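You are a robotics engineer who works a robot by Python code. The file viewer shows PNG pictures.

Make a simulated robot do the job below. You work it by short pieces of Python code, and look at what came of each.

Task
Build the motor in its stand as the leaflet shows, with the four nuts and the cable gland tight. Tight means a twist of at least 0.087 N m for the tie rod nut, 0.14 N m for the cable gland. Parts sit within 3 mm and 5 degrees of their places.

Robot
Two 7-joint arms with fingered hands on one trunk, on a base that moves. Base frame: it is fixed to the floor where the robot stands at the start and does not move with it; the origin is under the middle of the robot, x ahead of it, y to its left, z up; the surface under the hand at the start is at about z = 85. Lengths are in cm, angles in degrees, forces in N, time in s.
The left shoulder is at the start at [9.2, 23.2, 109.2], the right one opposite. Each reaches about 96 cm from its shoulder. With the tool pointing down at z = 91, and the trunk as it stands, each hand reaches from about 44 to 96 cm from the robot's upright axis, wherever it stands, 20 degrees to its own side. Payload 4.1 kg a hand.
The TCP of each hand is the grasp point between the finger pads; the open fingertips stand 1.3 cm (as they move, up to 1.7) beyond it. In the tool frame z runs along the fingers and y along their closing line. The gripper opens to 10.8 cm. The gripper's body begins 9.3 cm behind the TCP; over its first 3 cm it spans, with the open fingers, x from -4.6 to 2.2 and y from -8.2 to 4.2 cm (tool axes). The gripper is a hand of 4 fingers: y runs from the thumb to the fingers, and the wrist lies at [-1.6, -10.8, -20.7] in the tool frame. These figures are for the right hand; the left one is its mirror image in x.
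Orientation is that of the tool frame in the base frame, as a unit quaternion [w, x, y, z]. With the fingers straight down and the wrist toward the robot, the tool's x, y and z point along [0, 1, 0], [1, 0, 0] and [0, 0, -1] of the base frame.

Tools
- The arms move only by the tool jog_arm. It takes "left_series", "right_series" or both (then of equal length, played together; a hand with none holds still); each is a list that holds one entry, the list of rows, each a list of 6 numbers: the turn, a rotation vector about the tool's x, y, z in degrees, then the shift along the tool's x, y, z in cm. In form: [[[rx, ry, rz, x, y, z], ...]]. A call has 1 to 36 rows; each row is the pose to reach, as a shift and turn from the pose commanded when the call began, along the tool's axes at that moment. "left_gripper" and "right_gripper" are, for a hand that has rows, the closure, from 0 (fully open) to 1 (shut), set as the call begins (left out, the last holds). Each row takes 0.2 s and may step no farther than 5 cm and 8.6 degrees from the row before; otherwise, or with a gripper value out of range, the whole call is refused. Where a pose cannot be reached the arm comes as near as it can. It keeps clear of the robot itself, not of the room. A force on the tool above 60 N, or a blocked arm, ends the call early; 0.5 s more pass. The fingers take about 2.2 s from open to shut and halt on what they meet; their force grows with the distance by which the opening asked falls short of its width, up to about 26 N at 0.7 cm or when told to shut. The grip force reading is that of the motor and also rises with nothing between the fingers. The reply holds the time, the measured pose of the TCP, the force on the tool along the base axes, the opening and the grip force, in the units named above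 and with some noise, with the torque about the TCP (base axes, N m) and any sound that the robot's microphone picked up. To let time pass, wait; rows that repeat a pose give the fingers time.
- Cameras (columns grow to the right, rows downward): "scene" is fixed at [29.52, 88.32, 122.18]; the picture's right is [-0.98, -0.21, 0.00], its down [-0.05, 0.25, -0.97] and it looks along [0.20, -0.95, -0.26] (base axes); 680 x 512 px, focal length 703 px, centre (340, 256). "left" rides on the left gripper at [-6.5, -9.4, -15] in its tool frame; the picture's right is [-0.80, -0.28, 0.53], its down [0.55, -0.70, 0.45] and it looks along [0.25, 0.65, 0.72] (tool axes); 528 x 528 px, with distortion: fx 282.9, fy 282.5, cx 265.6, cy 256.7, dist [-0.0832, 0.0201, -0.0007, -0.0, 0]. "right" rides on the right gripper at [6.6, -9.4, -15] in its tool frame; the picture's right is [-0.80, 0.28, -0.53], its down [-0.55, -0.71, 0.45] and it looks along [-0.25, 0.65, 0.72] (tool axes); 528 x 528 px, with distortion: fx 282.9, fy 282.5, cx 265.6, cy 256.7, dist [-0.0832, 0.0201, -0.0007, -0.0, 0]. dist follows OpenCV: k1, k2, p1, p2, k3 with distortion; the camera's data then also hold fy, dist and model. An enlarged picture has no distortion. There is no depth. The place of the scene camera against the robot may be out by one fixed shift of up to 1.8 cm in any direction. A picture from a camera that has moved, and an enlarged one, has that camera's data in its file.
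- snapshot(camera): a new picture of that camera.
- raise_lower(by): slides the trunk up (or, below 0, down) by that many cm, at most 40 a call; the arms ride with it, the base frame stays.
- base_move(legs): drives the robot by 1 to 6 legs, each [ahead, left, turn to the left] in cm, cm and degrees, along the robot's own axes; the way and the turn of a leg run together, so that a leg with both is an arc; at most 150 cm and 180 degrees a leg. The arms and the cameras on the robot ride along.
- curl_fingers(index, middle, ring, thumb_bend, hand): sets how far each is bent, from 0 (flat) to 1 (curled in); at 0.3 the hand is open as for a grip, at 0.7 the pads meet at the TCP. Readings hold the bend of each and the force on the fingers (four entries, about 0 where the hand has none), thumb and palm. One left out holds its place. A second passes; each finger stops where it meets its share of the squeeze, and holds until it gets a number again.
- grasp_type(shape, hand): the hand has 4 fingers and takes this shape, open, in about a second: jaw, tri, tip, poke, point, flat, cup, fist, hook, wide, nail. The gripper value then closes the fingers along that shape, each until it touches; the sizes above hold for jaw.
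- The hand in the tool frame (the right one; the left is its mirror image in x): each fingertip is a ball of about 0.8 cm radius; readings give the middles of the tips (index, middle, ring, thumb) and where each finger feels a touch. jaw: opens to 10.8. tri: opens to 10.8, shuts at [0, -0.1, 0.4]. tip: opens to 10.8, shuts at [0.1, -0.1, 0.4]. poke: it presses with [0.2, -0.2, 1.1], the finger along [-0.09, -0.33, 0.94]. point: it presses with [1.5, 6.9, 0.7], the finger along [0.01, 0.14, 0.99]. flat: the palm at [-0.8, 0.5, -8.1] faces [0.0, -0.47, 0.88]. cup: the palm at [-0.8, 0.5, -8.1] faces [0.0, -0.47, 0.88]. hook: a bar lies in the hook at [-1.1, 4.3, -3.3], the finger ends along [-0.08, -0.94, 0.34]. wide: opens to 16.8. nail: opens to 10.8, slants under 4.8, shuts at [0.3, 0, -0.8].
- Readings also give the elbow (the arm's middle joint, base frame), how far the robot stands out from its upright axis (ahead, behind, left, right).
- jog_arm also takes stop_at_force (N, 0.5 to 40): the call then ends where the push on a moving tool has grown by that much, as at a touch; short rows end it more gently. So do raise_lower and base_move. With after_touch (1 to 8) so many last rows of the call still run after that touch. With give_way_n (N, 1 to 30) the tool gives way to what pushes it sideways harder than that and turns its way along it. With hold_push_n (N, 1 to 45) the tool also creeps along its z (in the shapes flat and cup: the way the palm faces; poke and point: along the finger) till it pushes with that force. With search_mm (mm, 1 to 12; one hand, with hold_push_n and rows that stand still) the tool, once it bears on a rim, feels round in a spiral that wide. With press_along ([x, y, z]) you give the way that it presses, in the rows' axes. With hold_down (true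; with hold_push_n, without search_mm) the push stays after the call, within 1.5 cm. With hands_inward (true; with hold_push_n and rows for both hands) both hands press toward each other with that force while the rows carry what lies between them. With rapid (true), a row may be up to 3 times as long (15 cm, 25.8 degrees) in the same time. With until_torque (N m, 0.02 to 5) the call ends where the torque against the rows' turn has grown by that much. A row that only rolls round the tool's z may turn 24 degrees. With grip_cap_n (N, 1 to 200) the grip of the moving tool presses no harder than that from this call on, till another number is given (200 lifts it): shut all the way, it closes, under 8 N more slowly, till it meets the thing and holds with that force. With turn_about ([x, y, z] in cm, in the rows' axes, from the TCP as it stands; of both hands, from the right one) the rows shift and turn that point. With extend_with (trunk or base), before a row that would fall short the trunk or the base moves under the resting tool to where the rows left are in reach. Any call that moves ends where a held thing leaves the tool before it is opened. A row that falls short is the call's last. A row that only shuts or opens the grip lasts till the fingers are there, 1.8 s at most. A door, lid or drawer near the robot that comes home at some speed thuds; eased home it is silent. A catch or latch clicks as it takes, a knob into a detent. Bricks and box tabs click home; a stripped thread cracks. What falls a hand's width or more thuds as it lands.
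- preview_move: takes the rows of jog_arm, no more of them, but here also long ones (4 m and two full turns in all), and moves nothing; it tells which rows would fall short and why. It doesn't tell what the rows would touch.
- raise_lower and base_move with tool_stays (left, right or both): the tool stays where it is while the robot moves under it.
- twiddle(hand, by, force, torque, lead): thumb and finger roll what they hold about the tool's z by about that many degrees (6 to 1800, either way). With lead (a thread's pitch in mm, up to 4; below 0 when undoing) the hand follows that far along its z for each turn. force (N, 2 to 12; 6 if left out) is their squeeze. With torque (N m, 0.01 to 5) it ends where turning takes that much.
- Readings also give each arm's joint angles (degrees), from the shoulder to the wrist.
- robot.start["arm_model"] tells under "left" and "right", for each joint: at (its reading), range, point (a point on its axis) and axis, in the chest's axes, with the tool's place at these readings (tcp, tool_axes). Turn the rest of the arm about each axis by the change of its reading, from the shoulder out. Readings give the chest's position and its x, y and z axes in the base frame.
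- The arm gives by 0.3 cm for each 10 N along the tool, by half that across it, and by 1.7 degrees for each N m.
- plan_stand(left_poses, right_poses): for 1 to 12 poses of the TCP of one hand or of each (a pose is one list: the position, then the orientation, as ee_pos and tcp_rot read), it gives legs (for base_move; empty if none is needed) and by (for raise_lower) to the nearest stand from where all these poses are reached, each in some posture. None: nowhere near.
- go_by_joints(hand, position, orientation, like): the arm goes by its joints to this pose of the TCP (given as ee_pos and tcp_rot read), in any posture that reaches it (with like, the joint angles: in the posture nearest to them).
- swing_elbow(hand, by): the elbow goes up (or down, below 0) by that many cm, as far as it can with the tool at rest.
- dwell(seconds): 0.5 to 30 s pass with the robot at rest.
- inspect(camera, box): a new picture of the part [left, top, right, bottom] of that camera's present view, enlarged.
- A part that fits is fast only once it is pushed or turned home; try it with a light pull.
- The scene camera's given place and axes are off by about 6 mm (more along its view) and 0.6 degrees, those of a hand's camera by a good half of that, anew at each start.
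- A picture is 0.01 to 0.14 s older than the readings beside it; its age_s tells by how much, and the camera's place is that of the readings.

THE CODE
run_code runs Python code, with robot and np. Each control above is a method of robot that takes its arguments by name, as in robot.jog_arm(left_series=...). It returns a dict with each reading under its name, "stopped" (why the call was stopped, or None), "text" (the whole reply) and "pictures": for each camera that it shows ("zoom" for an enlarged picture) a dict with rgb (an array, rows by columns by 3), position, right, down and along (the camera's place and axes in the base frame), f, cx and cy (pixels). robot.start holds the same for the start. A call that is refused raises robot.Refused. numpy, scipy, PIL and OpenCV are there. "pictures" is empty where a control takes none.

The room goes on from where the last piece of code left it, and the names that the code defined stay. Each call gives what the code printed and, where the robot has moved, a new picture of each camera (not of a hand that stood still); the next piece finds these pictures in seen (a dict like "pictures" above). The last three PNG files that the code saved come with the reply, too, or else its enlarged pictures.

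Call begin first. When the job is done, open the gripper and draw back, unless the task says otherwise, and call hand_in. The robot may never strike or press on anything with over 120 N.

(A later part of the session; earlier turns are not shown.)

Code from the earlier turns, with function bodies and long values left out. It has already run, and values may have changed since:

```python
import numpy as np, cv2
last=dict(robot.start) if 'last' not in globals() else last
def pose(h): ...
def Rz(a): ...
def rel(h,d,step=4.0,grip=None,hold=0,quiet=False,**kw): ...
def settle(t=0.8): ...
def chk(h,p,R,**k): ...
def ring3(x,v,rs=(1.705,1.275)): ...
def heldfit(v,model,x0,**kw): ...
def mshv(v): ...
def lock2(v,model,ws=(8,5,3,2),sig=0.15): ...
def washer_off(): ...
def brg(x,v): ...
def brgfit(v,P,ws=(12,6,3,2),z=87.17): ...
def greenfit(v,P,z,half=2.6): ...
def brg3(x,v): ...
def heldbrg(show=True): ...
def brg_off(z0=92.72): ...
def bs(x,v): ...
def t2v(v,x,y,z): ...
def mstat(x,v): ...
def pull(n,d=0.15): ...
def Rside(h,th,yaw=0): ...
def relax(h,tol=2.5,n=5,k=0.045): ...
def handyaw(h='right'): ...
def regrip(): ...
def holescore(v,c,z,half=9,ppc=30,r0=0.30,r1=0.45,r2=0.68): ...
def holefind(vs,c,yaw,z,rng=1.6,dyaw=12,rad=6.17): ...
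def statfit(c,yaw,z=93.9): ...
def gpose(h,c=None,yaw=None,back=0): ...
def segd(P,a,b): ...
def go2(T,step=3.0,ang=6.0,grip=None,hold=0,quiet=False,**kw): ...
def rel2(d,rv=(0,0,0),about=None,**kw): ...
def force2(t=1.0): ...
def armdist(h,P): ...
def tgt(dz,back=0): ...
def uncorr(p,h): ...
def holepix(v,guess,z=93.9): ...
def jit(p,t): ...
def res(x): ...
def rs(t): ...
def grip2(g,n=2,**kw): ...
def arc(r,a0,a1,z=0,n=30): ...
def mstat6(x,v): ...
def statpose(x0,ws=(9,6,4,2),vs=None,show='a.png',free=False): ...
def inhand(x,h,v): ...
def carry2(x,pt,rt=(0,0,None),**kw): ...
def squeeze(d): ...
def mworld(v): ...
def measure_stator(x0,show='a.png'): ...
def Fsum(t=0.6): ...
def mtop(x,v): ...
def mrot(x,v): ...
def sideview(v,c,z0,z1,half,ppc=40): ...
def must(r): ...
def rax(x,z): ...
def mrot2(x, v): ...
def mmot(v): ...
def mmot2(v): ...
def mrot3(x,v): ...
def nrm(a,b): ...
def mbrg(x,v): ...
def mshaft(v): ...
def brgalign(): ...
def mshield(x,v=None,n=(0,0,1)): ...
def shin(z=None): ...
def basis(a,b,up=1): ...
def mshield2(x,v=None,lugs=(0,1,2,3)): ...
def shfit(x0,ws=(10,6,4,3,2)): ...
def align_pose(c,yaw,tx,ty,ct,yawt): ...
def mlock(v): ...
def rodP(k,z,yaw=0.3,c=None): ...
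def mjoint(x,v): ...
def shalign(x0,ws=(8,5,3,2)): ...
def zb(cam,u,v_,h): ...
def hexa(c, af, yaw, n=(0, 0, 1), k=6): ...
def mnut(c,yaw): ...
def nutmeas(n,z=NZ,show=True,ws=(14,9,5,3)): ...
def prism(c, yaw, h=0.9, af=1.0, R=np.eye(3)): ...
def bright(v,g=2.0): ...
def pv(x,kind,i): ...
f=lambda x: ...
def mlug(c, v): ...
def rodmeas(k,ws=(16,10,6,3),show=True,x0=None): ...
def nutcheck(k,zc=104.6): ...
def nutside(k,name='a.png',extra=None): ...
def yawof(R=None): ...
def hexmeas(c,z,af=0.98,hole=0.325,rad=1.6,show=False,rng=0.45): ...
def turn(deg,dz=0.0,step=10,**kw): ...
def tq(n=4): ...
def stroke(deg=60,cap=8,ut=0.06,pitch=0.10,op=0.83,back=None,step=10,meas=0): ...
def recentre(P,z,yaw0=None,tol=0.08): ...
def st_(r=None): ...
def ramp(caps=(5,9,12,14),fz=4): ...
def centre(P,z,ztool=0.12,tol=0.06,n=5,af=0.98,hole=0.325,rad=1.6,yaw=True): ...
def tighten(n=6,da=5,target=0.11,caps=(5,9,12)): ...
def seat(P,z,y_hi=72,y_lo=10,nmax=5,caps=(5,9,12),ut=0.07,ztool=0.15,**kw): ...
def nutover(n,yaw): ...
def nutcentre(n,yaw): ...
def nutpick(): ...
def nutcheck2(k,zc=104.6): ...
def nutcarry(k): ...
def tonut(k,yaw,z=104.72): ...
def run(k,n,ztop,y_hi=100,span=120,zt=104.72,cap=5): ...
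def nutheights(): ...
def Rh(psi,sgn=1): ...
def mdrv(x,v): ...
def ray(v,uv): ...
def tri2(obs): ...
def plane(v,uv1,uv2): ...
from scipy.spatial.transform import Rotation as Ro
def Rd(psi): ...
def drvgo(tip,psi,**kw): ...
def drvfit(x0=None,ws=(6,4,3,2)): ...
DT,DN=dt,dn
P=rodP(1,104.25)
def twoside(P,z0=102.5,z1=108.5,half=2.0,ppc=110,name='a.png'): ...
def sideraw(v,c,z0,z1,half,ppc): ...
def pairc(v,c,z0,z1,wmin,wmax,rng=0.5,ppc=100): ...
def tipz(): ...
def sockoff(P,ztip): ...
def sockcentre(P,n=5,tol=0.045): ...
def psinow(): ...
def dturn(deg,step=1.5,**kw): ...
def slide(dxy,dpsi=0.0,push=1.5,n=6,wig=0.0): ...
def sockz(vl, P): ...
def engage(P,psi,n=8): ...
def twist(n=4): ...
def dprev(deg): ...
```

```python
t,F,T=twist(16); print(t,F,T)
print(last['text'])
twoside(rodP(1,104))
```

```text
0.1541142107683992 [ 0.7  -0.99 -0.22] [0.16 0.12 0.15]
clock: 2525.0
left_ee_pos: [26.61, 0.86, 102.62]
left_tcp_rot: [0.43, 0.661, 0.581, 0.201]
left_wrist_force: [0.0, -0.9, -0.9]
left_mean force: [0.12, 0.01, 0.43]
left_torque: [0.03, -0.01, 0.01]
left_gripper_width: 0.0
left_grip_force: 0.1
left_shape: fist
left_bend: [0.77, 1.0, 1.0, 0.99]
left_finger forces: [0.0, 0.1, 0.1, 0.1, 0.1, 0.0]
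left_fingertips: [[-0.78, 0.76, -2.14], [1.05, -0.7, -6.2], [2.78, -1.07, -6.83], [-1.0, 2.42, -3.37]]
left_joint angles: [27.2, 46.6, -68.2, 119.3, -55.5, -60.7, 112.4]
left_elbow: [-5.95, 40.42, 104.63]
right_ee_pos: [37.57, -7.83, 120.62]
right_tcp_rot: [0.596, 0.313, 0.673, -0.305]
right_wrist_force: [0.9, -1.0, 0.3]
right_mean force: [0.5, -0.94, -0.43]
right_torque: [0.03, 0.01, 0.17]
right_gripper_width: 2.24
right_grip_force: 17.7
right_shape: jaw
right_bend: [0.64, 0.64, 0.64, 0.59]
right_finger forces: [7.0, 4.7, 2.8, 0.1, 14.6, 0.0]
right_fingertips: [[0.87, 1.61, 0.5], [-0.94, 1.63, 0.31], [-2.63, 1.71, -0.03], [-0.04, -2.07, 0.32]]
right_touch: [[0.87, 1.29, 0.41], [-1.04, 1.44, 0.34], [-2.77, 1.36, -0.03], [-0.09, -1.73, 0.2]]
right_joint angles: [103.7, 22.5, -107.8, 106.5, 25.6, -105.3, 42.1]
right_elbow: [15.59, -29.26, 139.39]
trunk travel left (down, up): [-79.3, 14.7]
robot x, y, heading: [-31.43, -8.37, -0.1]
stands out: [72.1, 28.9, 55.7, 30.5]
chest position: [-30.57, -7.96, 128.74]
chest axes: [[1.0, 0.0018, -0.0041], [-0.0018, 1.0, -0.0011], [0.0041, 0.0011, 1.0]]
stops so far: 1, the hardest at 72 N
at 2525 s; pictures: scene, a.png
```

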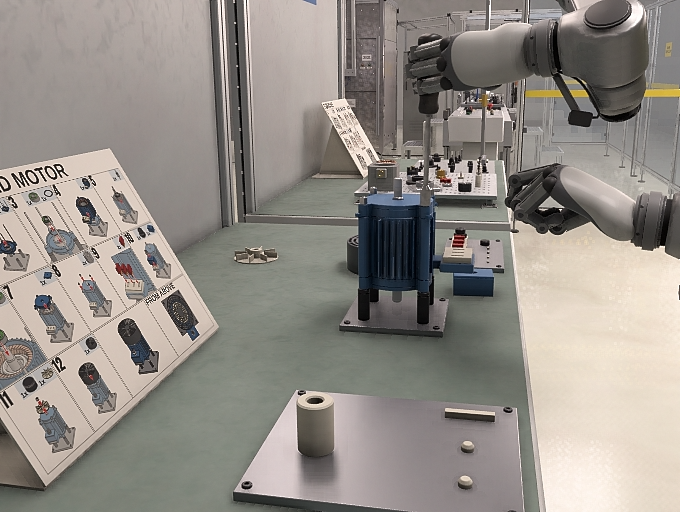

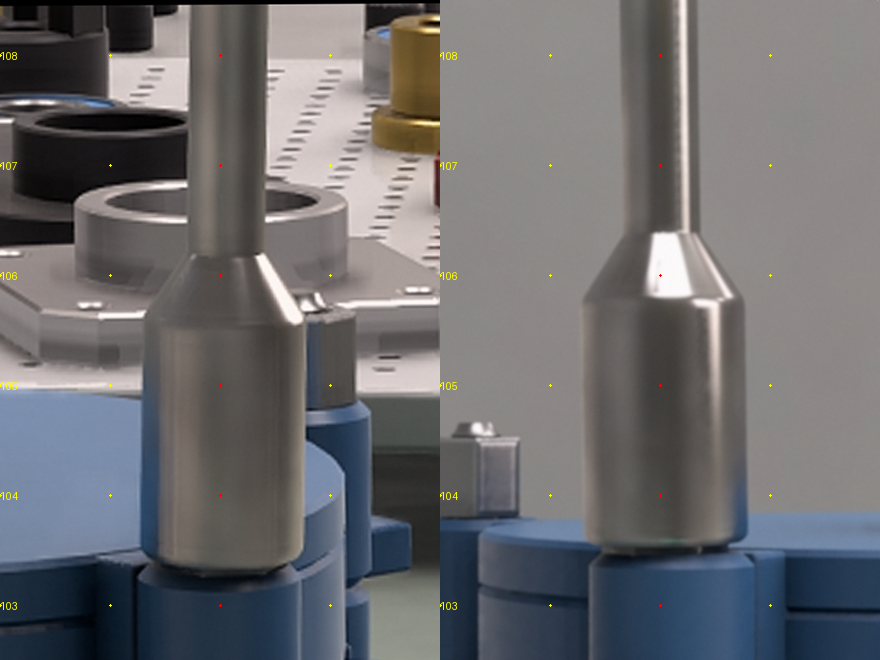

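```python
for i in range(4):
    dturn(-2,step=1.0); t,F,T=twist(4); print(psinow(),t,F)
    if t<0.03: break
r=rel('right',[0,0,1.6],step=0.2,stop_at_force=6); print(r['stopped'],tipz())
t,F,T=twist(12); print('free',t,F,T)
twoside(rodP(1,104))
```

```text
-50.6705878117166 0.06955335427111958 [ 0.2  -0.76 -0.01]
-48.36520576456742 0.028963657688404004 [ 0.46 -0.16  0.21]
right p [ 37.71  -7.81 122.16] z [ 0.66 -0.74 -0.11] y [ 0.74  0.67 -0.04] F [0.5, -0.1, -0.8] T [0.0, -0.05, -0.01] w 2.17 gf 17.7 ff [7.4, 4.6, 2.0, 0.0, 14.0, 0.1] stop: None
None 104.79601606188214
free 0.001862820473749375 [-0.01 -0.04 -1.13] [-0. -0.  0.]
at 2539 s; pictures: scene, right, a.png
```

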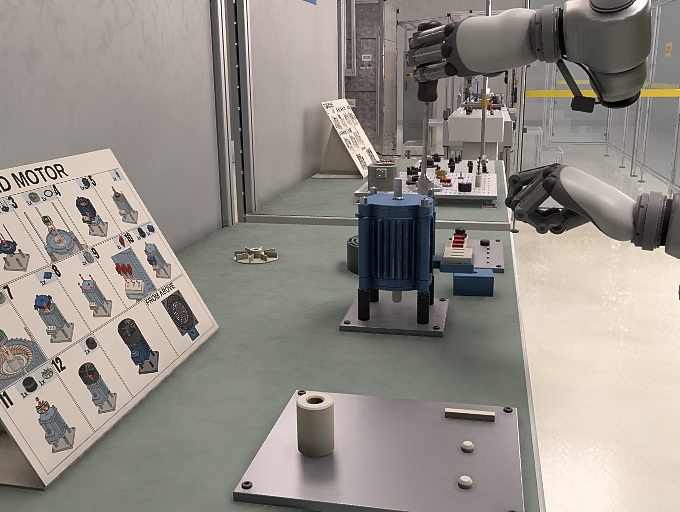

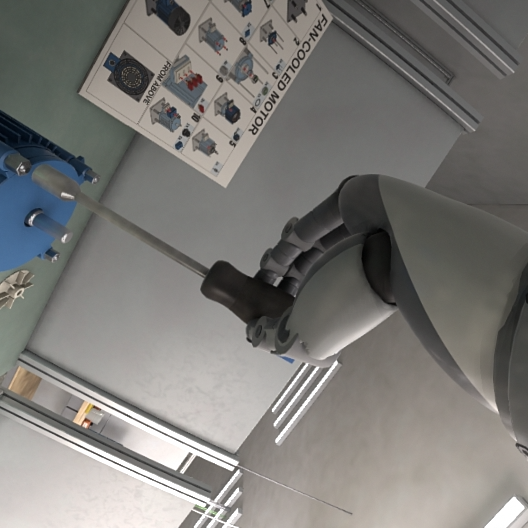

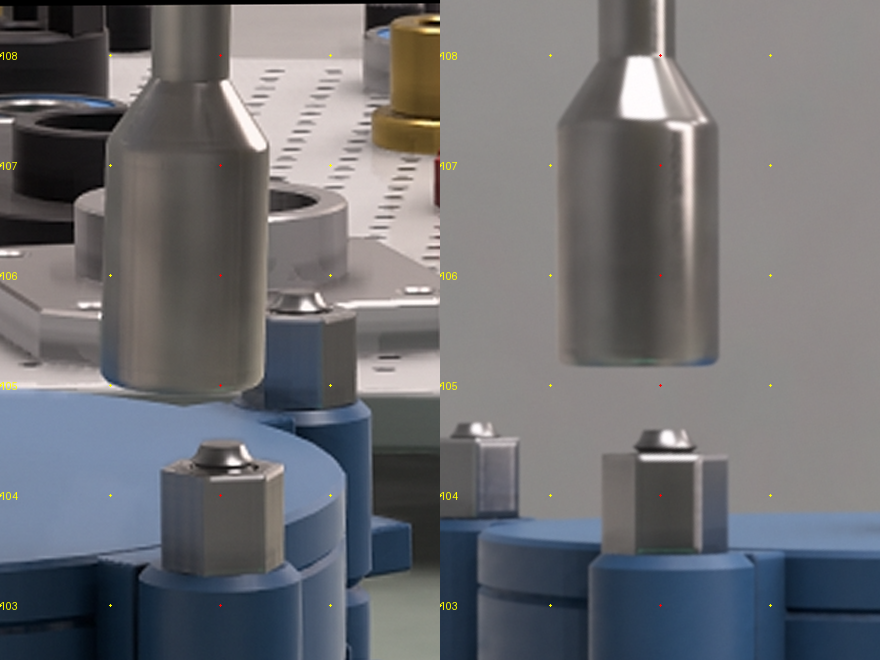

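```python
P1=rodP(1,104); P3=rodP(3,104)
drvgo([P1[0],P1[1],108.0],psinow(),step=1.0,quiet=True)
R=Rd(52); print(chk('right',np.array([P3[0],P3[1],105])-R@DT,R))
R=Rd(-40); print(chk('right',np.array([P3[0],P3[1],103.3])-R@DT,R))
drvgo([P1[0],P1[1],108.0],0,ang=5,quiet=True)
drvgo([P3[0],P3[1],108.0],52,step=1.0,ang=4)
drvgo([P3[0],P3[1],105.4],52,step=0.5,stop_at_force=5); settle(0.6)
print(tipz(),psinow())
sockoff(P3,tipz()+0.15)
```

```text
chk [ 46.49 -17.61 122.36] q [ 69.  49. -69.  60.  -7.  65.  -4.] e0.00 m50 minz 117.7 elbow [ 11. -51. 125.]
True
chk [ 46.32 -16.71 120.66] q [ 77.  39. -83. 102.  -4. -81.  14.] e0.00 m34 minz 116.0 elbow [ 14. -44. 126.]
True
right p [ 46.6  -17.65 125.46] z [ 0.61  0.78 -0.1 ] y [-0.79  0.61 -0.03] F [0.4, -0.2, -0.8] T [-0.02, -0.03, -0.02] w 2.21 gf 17.9 ff [7.9, 5.3, 2.0, 0.0, 15.0, 0.1] stop: None
right p [ 46.51 -17.66 122.76] z [ 0.62  0.78 -0.1 ] y [-0.79  0.62 -0.03] F [0.2, 0.1, -0.5] T [0.01, 0.01, 0.0] w 2.21 gf 18.0 ff [8.1, 5.4, 2.0, 0.1, 15.1, 0.0] stop: None
105.39701847775362 51.79394791920283
scene -0.01 left -0.24-0.04 (1.01) socket-nut [-0.03  0.32] tipz 105.55
at 2549 s; pictures: scene, right, a.png
```

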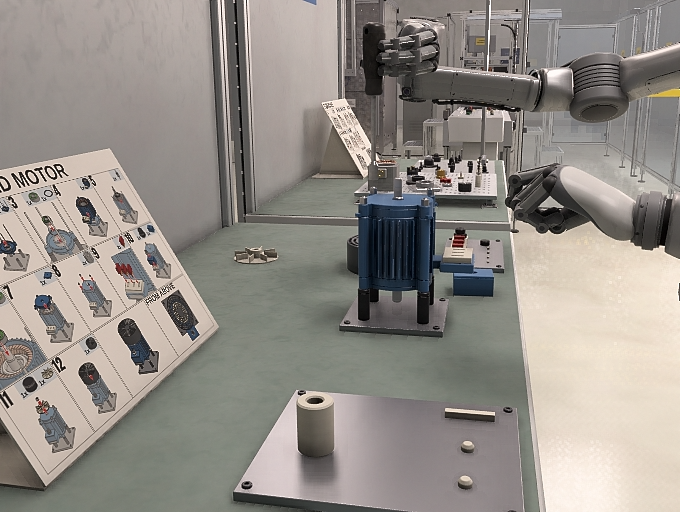

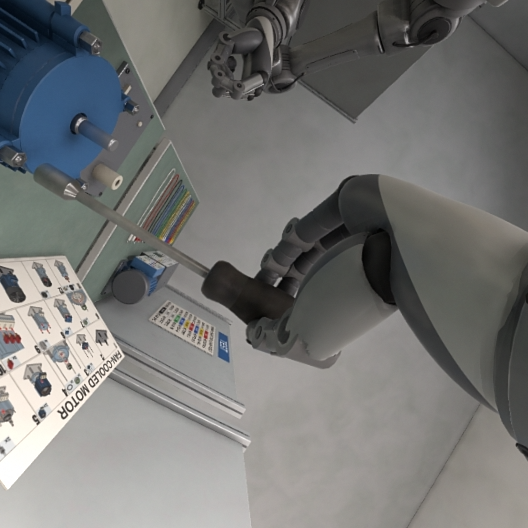

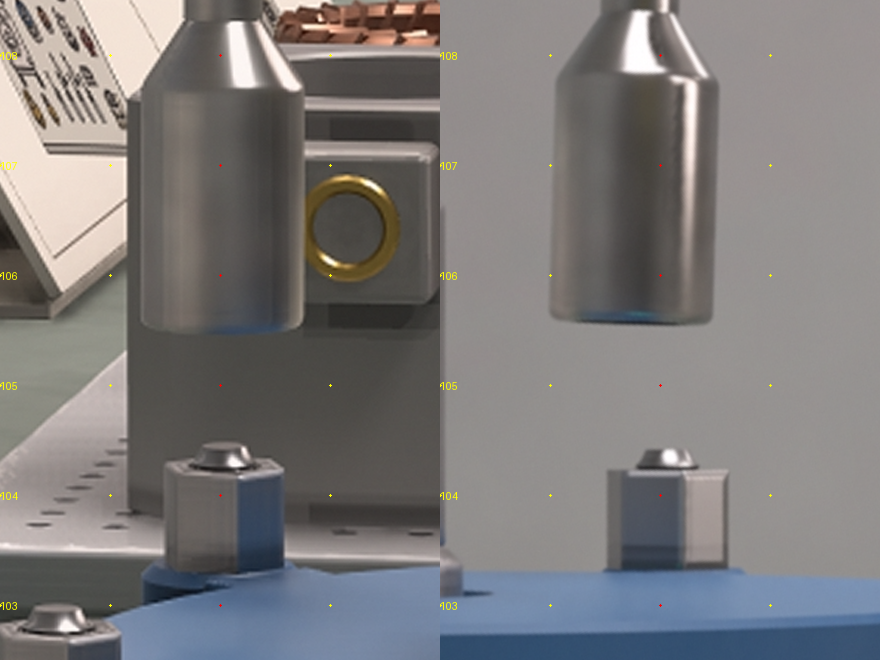

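```python
x,dt,dn=drvfit(); print(DT,DN)
def socktilt(P,z):
    vs,vl=twoside(P,z0=103,z1=116,half=2.0,ppc=60,name='c.png'); out=[]
    for v in (vs,vl):
        a,wa,e=pairc(v,P,z+0.4,z+1.7,1.44,1.52)
        b,wb,_=pairc(v,P,z+7,z+9,0.64,0.74)
        out.append((a,b,e[:2],np.degrees(np.arctan((b-a)/6.95))))
    for o in out: print(o)
    return np.linalg.solve([out[0][2],out[1][2]],[out[0][3],out[1][3]])
print(socktilt(P3,105.55))
```

```text
tip [ 46.75 -17.01 105.58   0.18   0.01] shifts [-0.07 -0.01 -0.01  0.07  0.01  0.01]
in tool [17.16  0.64  2.32] [-0.99 -0.04 -0.1 ]
[17.19  0.67  2.43] [-0.99 -0.04 -0.1 ]
(np.float64(0.015000000000000124), np.float64(0.05499999999999994), array([-0.99, -0.16]), np.float64(0.3297562411095704))
(np.float64(-0.24), np.float64(-0.04500000000000004), array([-0.38, -0.92]), np.float64(1.6071577813742355))
[-0.05 -1.72]
at 2549 s; pictures: b.png, c.png
```

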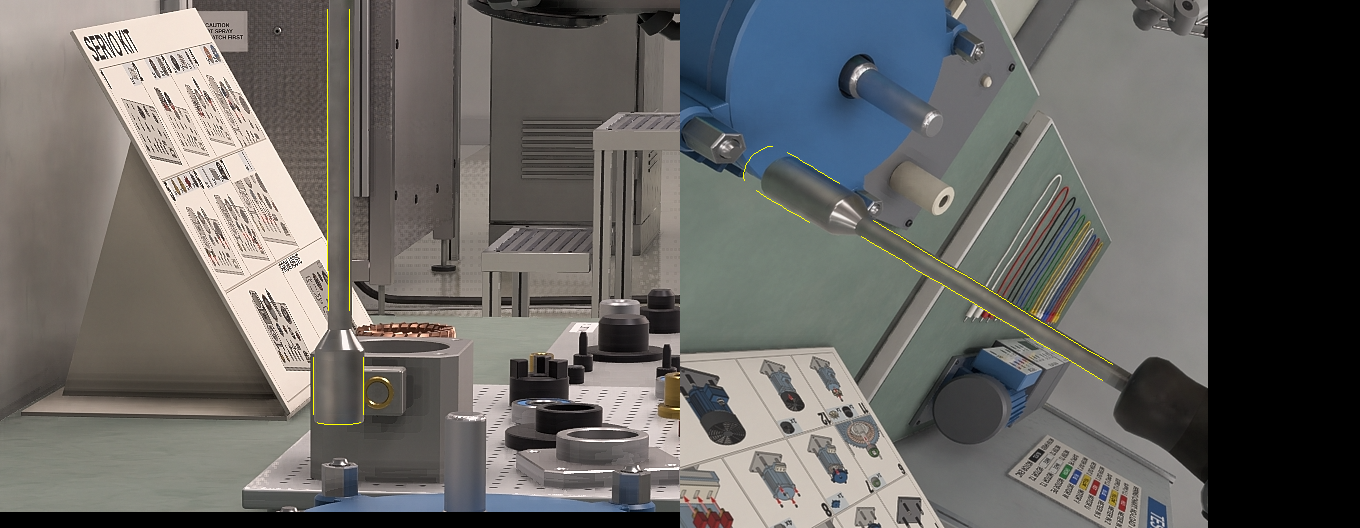

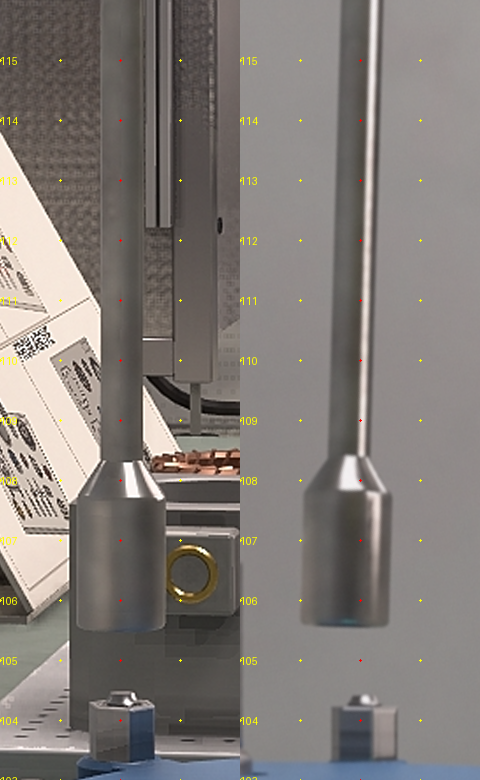

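```python
p,R=pose('right')
DT=DT+R.T@np.array([-0.03,0.30,0]); n=R@DN+np.array([0,-np.radians(1.2),0]); DN=R.T@n/np.linalg.norm(n); print(DT,DN)
def sockoff(P,ztip):
    vs,vl=twoside(P); s,ws,e1=pairc(vs,P,ztip+0.35,ztip+1.7,1.46,1.52)
    s2,ws2,e2=pairc(vl,P,ztip+0.5,ztip+1.85,1.44,1.52)
    if ztip>104.3:
        l,wl,_=pairc(vl,P,103.6,104.15,NW[0],NW[1],rng=0.3); sockoff.l=l
    else: l,wl=sockoff.l,0
    d=np.linalg.solve([e1[:2],e2[:2]],[s-0.01,s2-l]); print('scene %.2f left %.2f-%.2f (%.2f) socket-nut'%(s,s2,l,wl),d,'tipz %.2f'%ztip); return d
NW=(1.06,1.17)
drvgo([P3[0],P3[1],104.95],52,step=0.2,ang=1,stop_at_force=5); settle(0.6)
print(sockcentre(P3))
```

```text
[17.16  0.88  2.65] [-0.99 -0.05 -0.12]
right p [ 46.44 -17.48 122.46] z [ 0.62  0.78 -0.12] y [-0.79  0.61 -0.05] F [0.3, -0.2, -0.9] T [0.0, -0.02, 0.01] w 2.13 gf 18.2 ff [7.6, 5.5, 2.1, 0.0, 15.2, 0.1] stop: None
scene -0.05 left 0.06-0.03 (1.06) socket-nut [ 0.08 -0.06] tipz 105.22
scene -0.01 left 0.03-0.03 (1.06) socket-nut [ 0.02 -0.01] tipz 105.02
True
at 2552 s; pictures: scene, right, a.png
```

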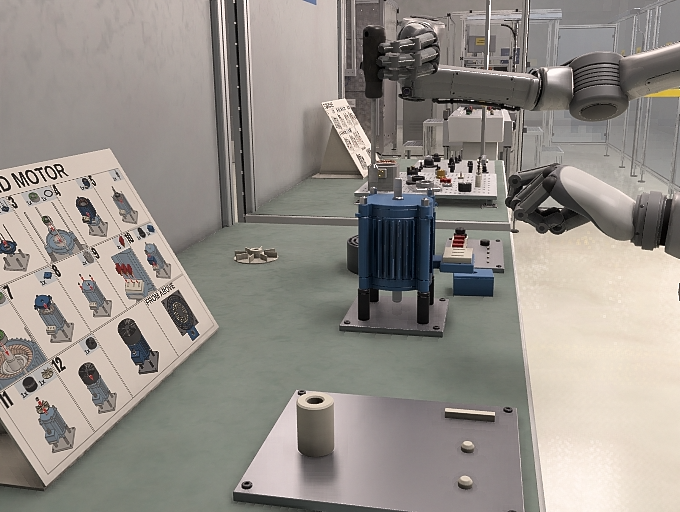

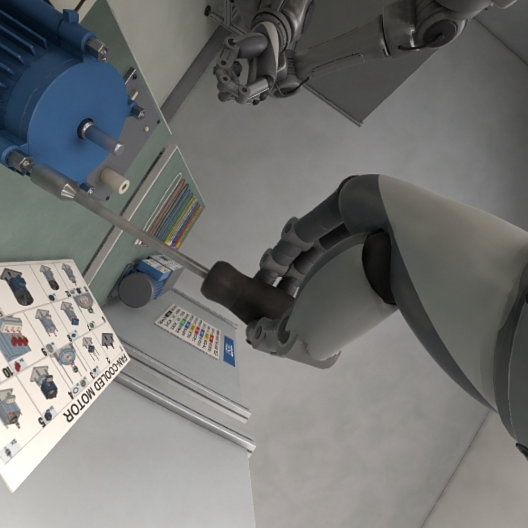

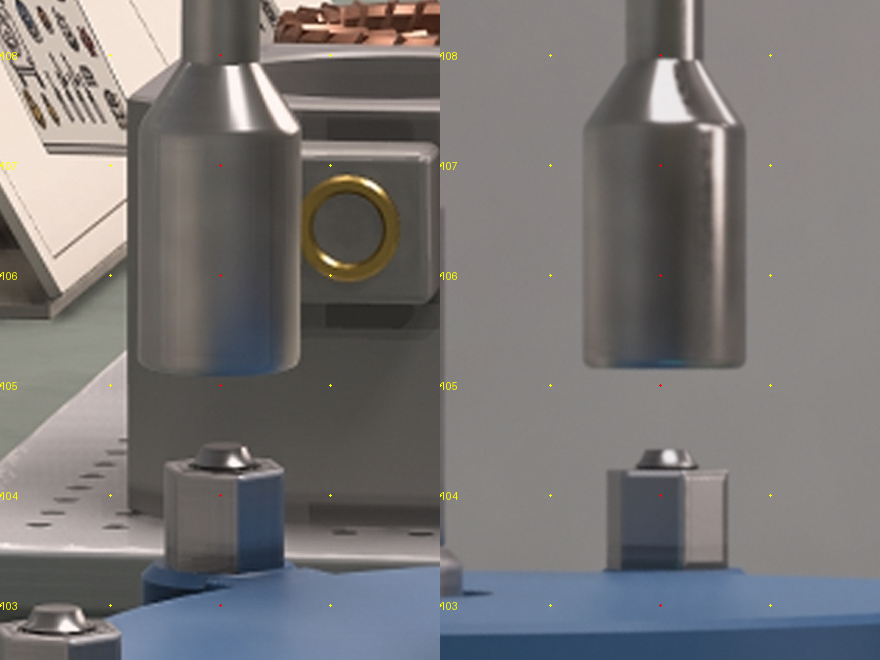

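```python
REF=[0.02,0.055]
def sockoff(P,ztip):
    vs,vl=twoside(P); s,ws,e1=pairc(vs,P,ztip+0.35,ztip+1.7,1.46,1.52)
    s2,ws2,e2=pairc(vl,P,ztip+0.5,ztip+1.85,1.44,1.52)
    d=np.linalg.solve([e1[:2],e2[:2]],[s-REF[0],s2-REF[1]]); print('scene %.2f left %.2f socket-nut'%(s,s2),d,'tipz %.2f'%ztip); return d
print(engage(P3,52,n=6), tipz(), psinow())
```

```text
scene -0.01 left 0.03 socket-nut [0.03 0.02] tipz 105.02
   psi 51.9 tipz 104.61 [0.7, 0.2, -1.3] None
scene 0.08 left 0.00 socket-nut [-0.08  0.09] tipz 104.76
   psi 52.0 tipz 104.25 [1.2, 0.2, -0.3] None
scene -0.00 left 0.08 socket-nut [ 0.03 -0.03] tipz 104.40
   psi 52.2 tipz 104.03 [-0.4, -0.2, -1.7] None
scene 0.07 left 0.11 socket-nut [-0.04 -0.05] tipz 104.18
   psi 52.0 tipz 103.65 [0.5, 0.0, -0.8] None
scene 0.01 left 0.04 socket-nut [0.01 0.01] tipz 103.80
True 103.651471020926 52.039418583461135
at 2559 s; pictures: scene, right, a.png
```

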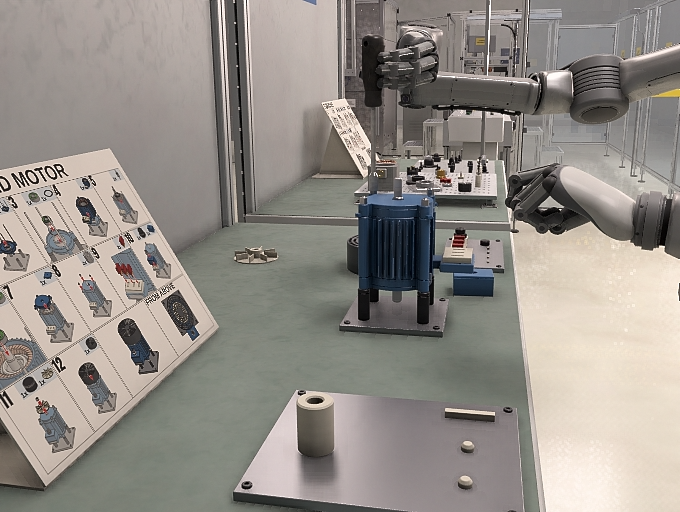

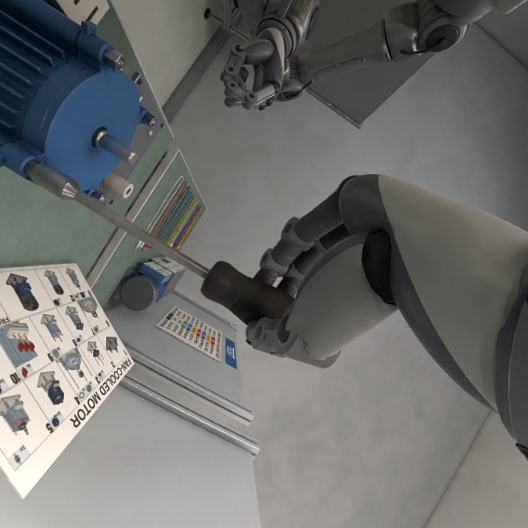

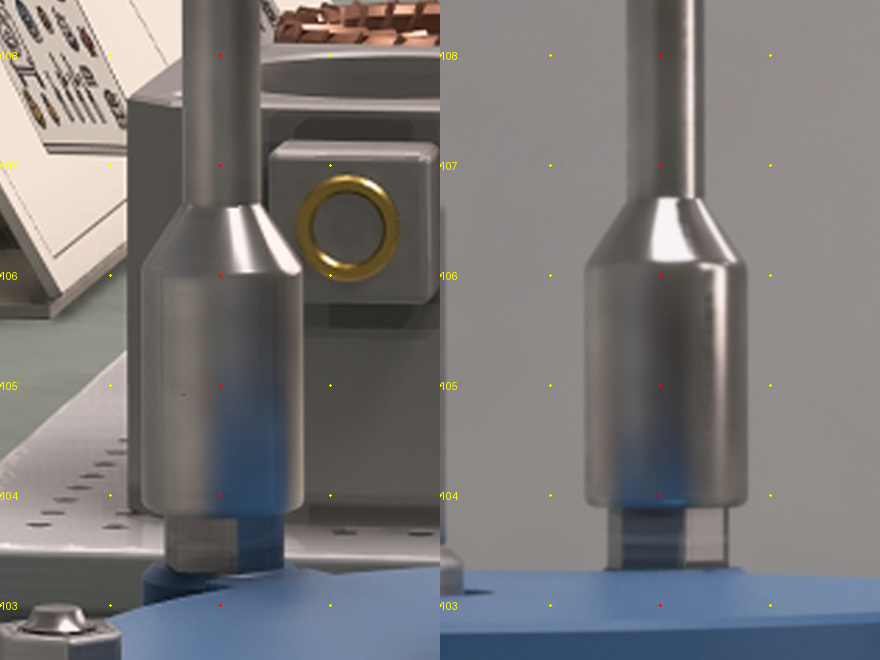

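```python
for i in range(2):
    slide([0,0],push=2,n=8); print(tipz())
    if tipz()<103.3: break
def tighten(target=0.14,lim=-50,first=12):
    t=0
    while psinow()>lim+2:
        st=first if t<0.05 else (8 if t<0.10 else 5)
        st=min(st,psinow()-lim)
        r=dturn(st,step=1.5,hold_push_n=1.5); t,F,T=twist(5)
        print('psi %.1f tipz %.2f twist %.3f'%(psinow(),tipz(),t),F,r['stopped'],r.get('sound'))
        if r['stopped']: break
        if t>target-0.015:
            t,F,T=twist(12); print('  mean',t)
            if t>target-0.01: return True
    return False
print(tighten(0.14,-50))
twoside(P3)
```

```text
103.08188619309274
psi 40.3 tipz 103.07 twist 0.026 [-0.11 -0.06  0.66] None None
psi 27.9 tipz 103.11 twist 0.001 [ 0.52 -0.11  0.73] None None
psi 16.1 tipz 103.07 twist 0.004 [ 0.13 -0.02  0.63] None None
psi 4.4 tipz 102.97 twist 0.016 [-0.06  0.36  0.87] None None
psi -7.9 tipz 102.94 twist 0.008 [ 0.34 -0.05  0.63] None None
psi -19.8 tipz 102.94 twist 0.014 [0.48 0.29 0.58] None None
psi -31.9 tipz 103.20 twist 0.021 [-0.09 -0.65 -2.27] None None
psi -43.5 tipz 103.05 twist 0.039 [-0.14 -0.54  0.31] None None
psi -50.4 tipz 103.05 twist 0.038 [ 0.13 -0.62 -0.19] None None
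False
at 2603 s; pictures: scene, right, a.png
```

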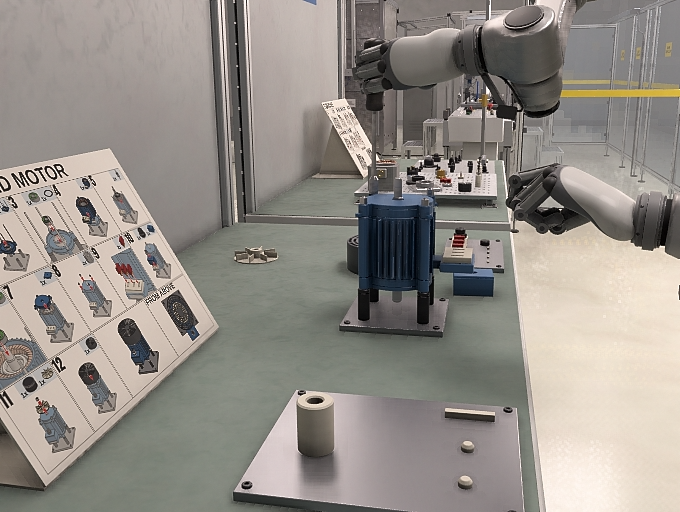

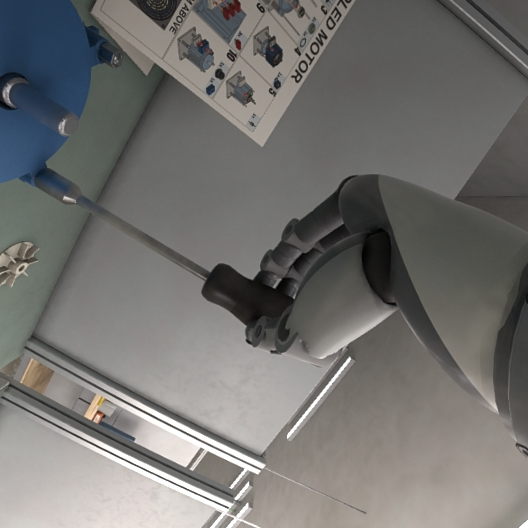

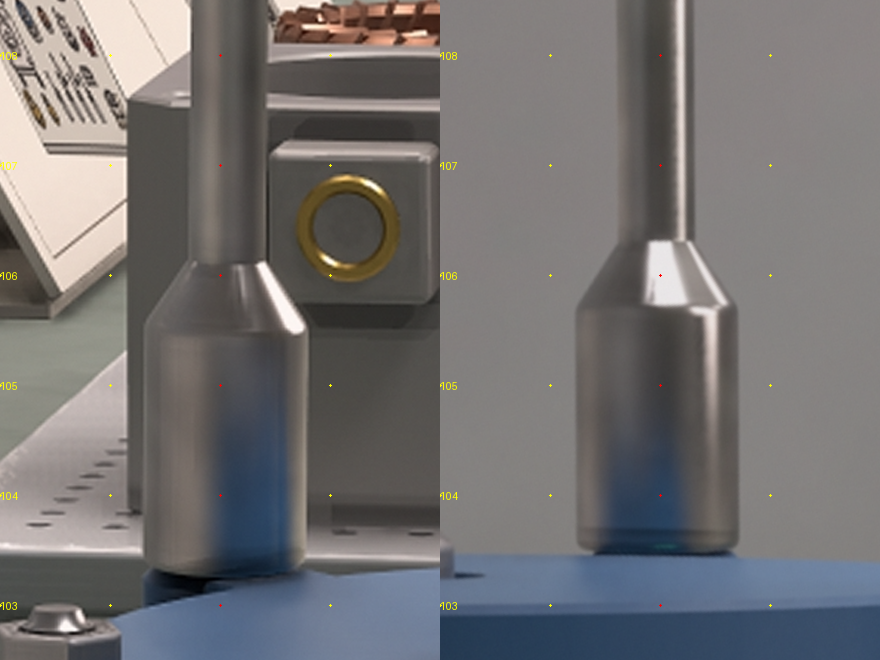

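```python
def nutref(P,show=True):
    vs,vl=twoside(P); out=[]
    for v in (vs,vl):
        im=sideraw(v,P,103.75,104.15,1.0,110) if False else None
        a,w,e=pairc(v,P,103.7,104.12,0.98,1.17,rng=0.3); out.append((round(a,3),round(w,3)))
    return out
def liftback(P,back=3,deg=60):
    dturn(-back,step=1.0); t,F,T=twist(3); ps=psinow(); print('unloaded',ps,t)
    r=rel('right',[0,0,104.95-tipz()],step=0.25,stop_at_force=6,quiet=True); print(r['stopped'],tipz())
    if r['stopped']: return None
    drvgo([P[0],P[1],104.95],ps+deg,ang=4,step=0.5,quiet=True); settle(0.6)
    print(nutref(P)); return ps+deg
PS=liftback(P3); print(PS); sockoff(P3,tipz()+0.25)
```

```text
unloaded -47.58103200299358 0.014246648412499197
None 104.92431721433799
[(np.float64(0.025), 1.14), (np.float64(0.15), 1.09)]
12.418967997006419
scene -0.39 left -0.07 socket-nut [ 0.42 -0.04] tipz 105.13
at 2613 s; pictures: scene, right, a.png
```

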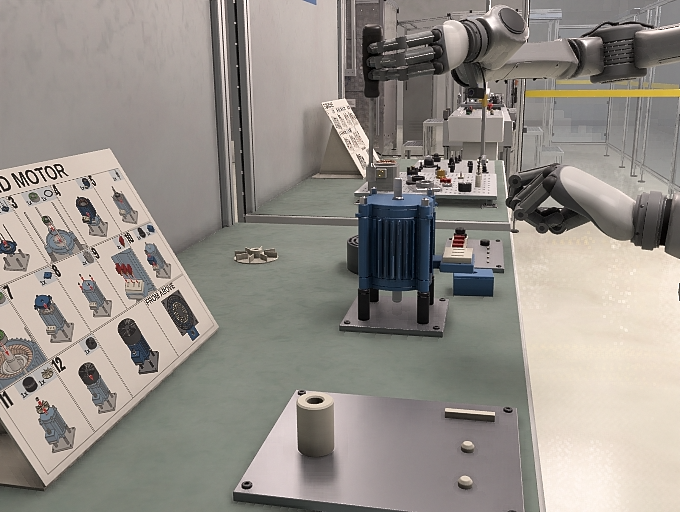

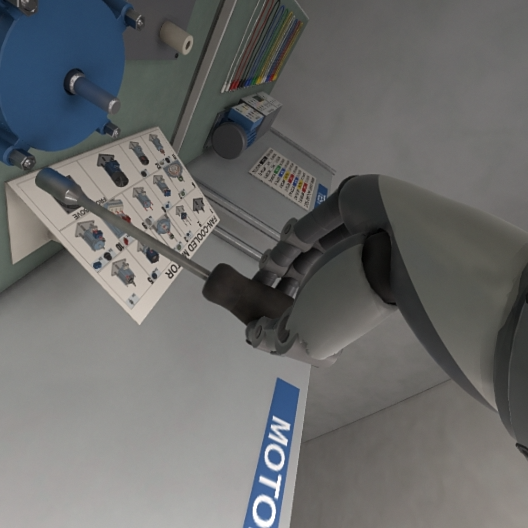

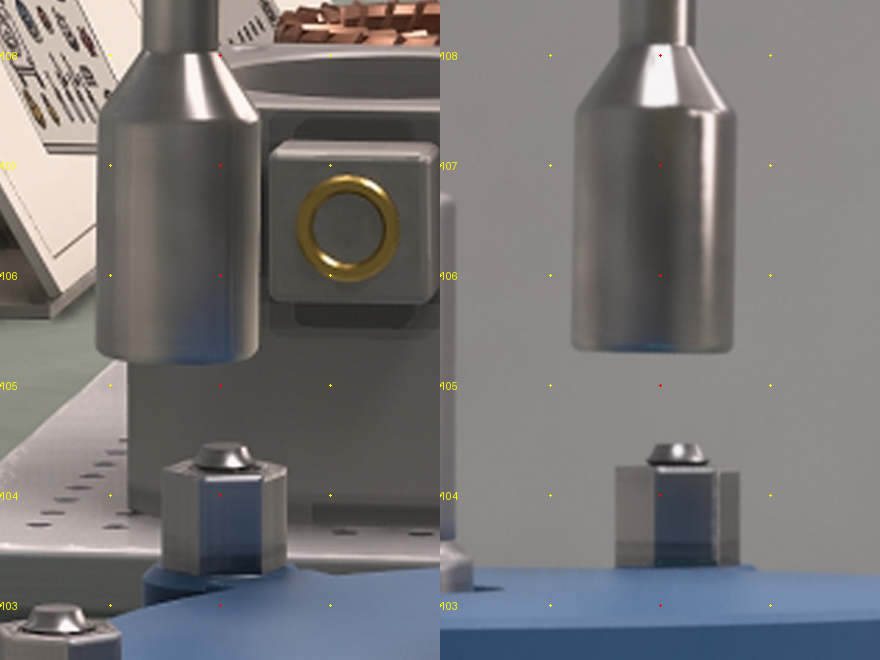

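```python
def sockoff(P,ztip):
    vs,vl=twoside(P); s,ws,e1=pairc(vs,P,ztip+0.35,ztip+1.7,1.46,1.52)
    s2,ws2,e2=pairc(vl,P,ztip+0.5,ztip+1.85,1.44,1.52)
    if ztip>104.3:
        REF[0],w0,_=pairc(vs,P,103.45,104.05,0.99,1.17,rng=0.15)
    if ztip>103.9:
        REF[1],w1,_=pairc(vl,P,103.6,min(104.1,ztip-0.05),0.99,1.17,rng=0.35)
    else: w1=0
    d=np.linalg.solve([e1[:2],e2[:2]],[s-REF[0],s2-REF[1]]); print('scene %.2f-%.2f left %.2f-%.2f (%.2f)'%(s,REF[0],s2,REF[1],w1),d,'tipz %.2f'%ztip); return d
def adapt(P,psi,z=104.95,k=0.8):
    global DT,DN
    d=sockoff(P,tipz()+0.25); p,R=pose('right'); tip=p+R@DT
    e=np.r_[np.array(P[:2])+d-tip[:2],0]*k
    DT=DT+R.T@e; n=R@DN-e/17.2; DN=R.T@n/np.linalg.norm(n); print('DT',DT,DN)
    drvgo([P[0],P[1],z],psi,step=0.2,ang=2,quiet=True); settle(0.6)
adapt(P3,PS); print(sockcentre(P3,tol=0.06))
print(engage(P3,PS,n=6), tipz(), psinow())
```

```text
scene -0.39-0.03 left -0.07-0.15 (1.09) [0.41 0.07] tipz 105.13
DT [17.13  0.95  2.9 ] [-0.99 -0.05 -0.13]
scene 0.02-0.04 left 0.16-0.15 (1.09) [ 0.02 -0.01] tipz 105.04
True
scene 0.02-0.03 left 0.16-0.15 (1.09) [ 0.02 -0.02] tipz 105.04
   psi 12.7 tipz 104.57 [0.2, -0.2, -1.2] None
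scene -0.01-0.03 left 0.08-0.15 (1.09) [0.03 0.07] tipz 104.72
   psi 12.4 tipz 104.30 [-0.4, -0.6, -0.8] None
scene -0.01-0.03 left 0.14-0.16 (1.10) [ 0.04 -0.  ] tipz 104.45
   psi 12.5 tipz 103.88 [-0.5, 0.2, -0.8] None
scene 0.10-0.03 left 0.20-0.16 (1.10) [-0.07 -0.02] tipz 104.03
   psi 12.2 tipz 103.78 [-0.3, -0.3, 0.9] None
scene 0.10-0.03 left 0.17-0.16 (1.09) [-0.08  0.03] tipz 103.93
True 103.78259500885645 12.16393811676512
at 2622 s; pictures: scene, right, a.png
```

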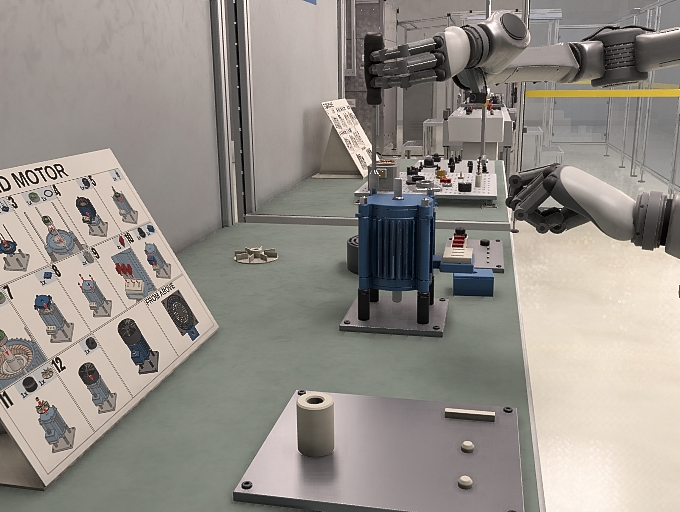

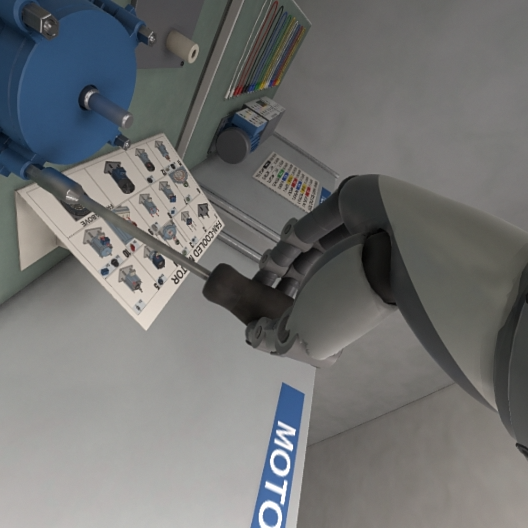

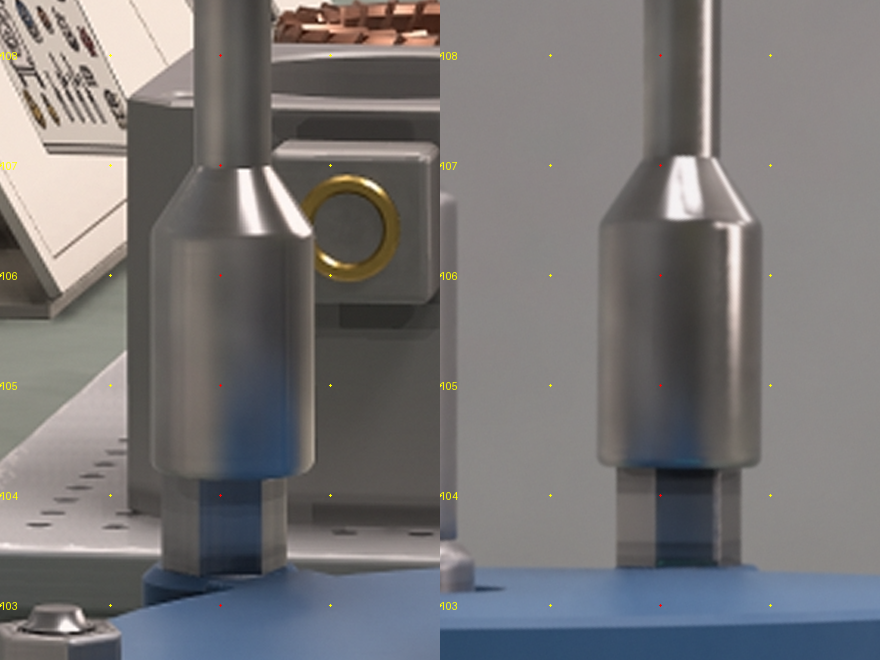

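```python
p,R=pose('right'); DT=DT+R.T@np.array([0,0,0.3]); print(DT,tipz())
print(engage(P3,PS,n=6), tipz(), psinow())
```

```text
[16.83  0.93  2.86] 104.08259500885646
scene 0.08-0.03 left 0.17-0.16 (1.09) [-0.05  0.01] tipz 104.23
   psi 12.5 tipz 104.02 [-0.4, -0.4, -1.1] None
scene 0.01-0.03 left 0.18-0.17 (1.13) [ 0.02 -0.01] tipz 104.17
   psi 12.4 tipz 103.47 [-0.6, -0.4, -1.2] None
scene 0.00-0.03 left 0.17-0.17 (0.00) [ 0.03 -0.01] tipz 103.62
True 103.47424439415957 12.416132133799085
at 2626 s; pictures: scene, right, a.png
```

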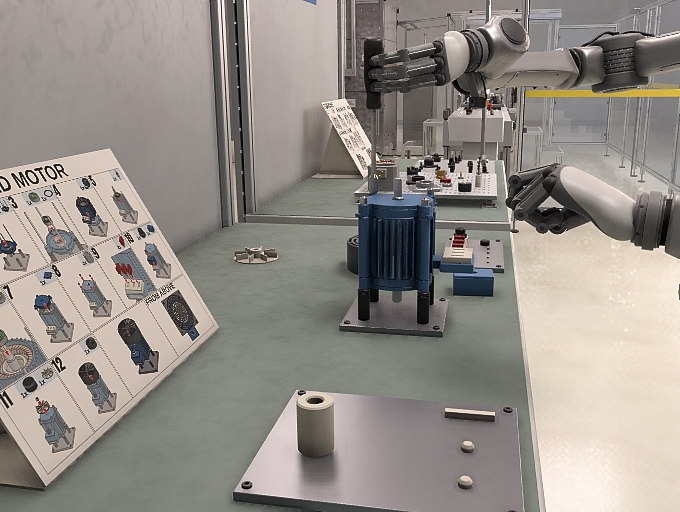

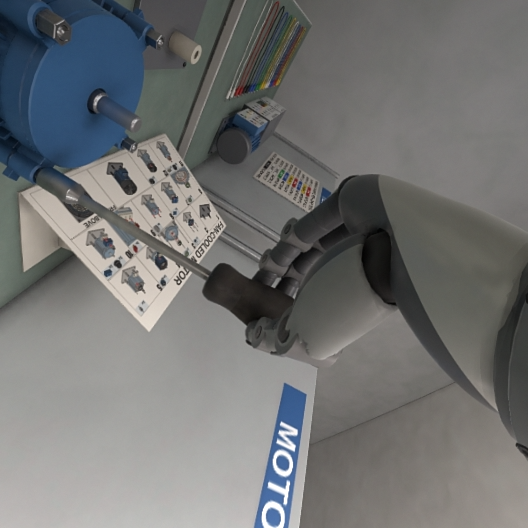

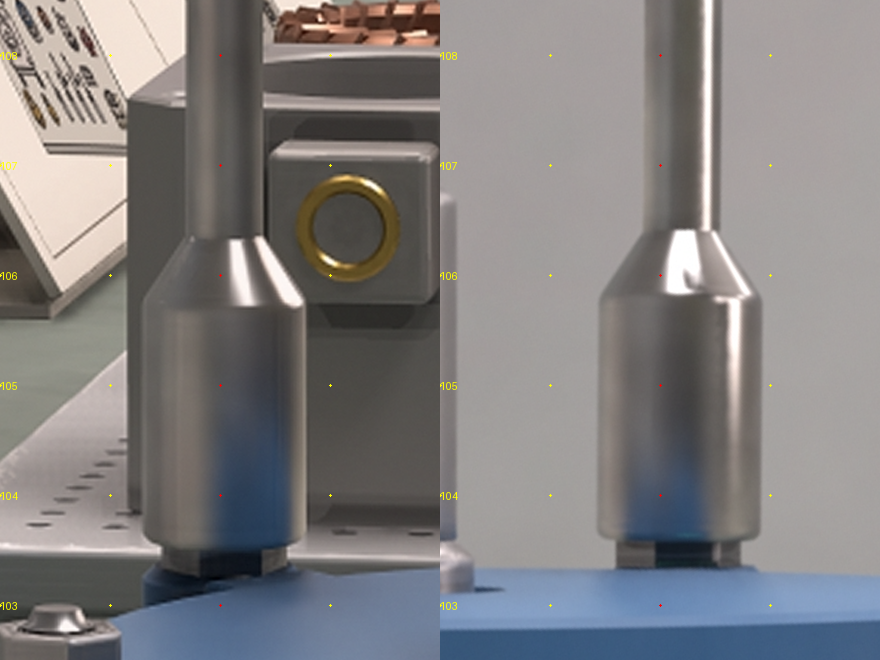

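```python
print(tighten(0.14,-52))
twoside(P3)
```

```text
psi 0.5 tipz 103.49 twist 0.021 [ 0.04 -0.15  0.45] None None
psi -11.3 tipz 103.40 twist 0.050 [ 0.08 -0.13  0.44] None None
psi -19.2 tipz 103.36 twist 0.033 [ 0.04 -0.32  0.06] None None
psi -31.4 tipz 103.26 twist 0.026 [ 0.21 -0.12  0.22] None None
psi -43.6 tipz 103.25 twist 0.047 [ 0.46 -0.09  0.05] None None
psi -52.0 tipz 103.31 twist 0.038 [ 0.14 -0.16  0.  ] None None
False
at 2653 s; pictures: scene, right, a.png
```

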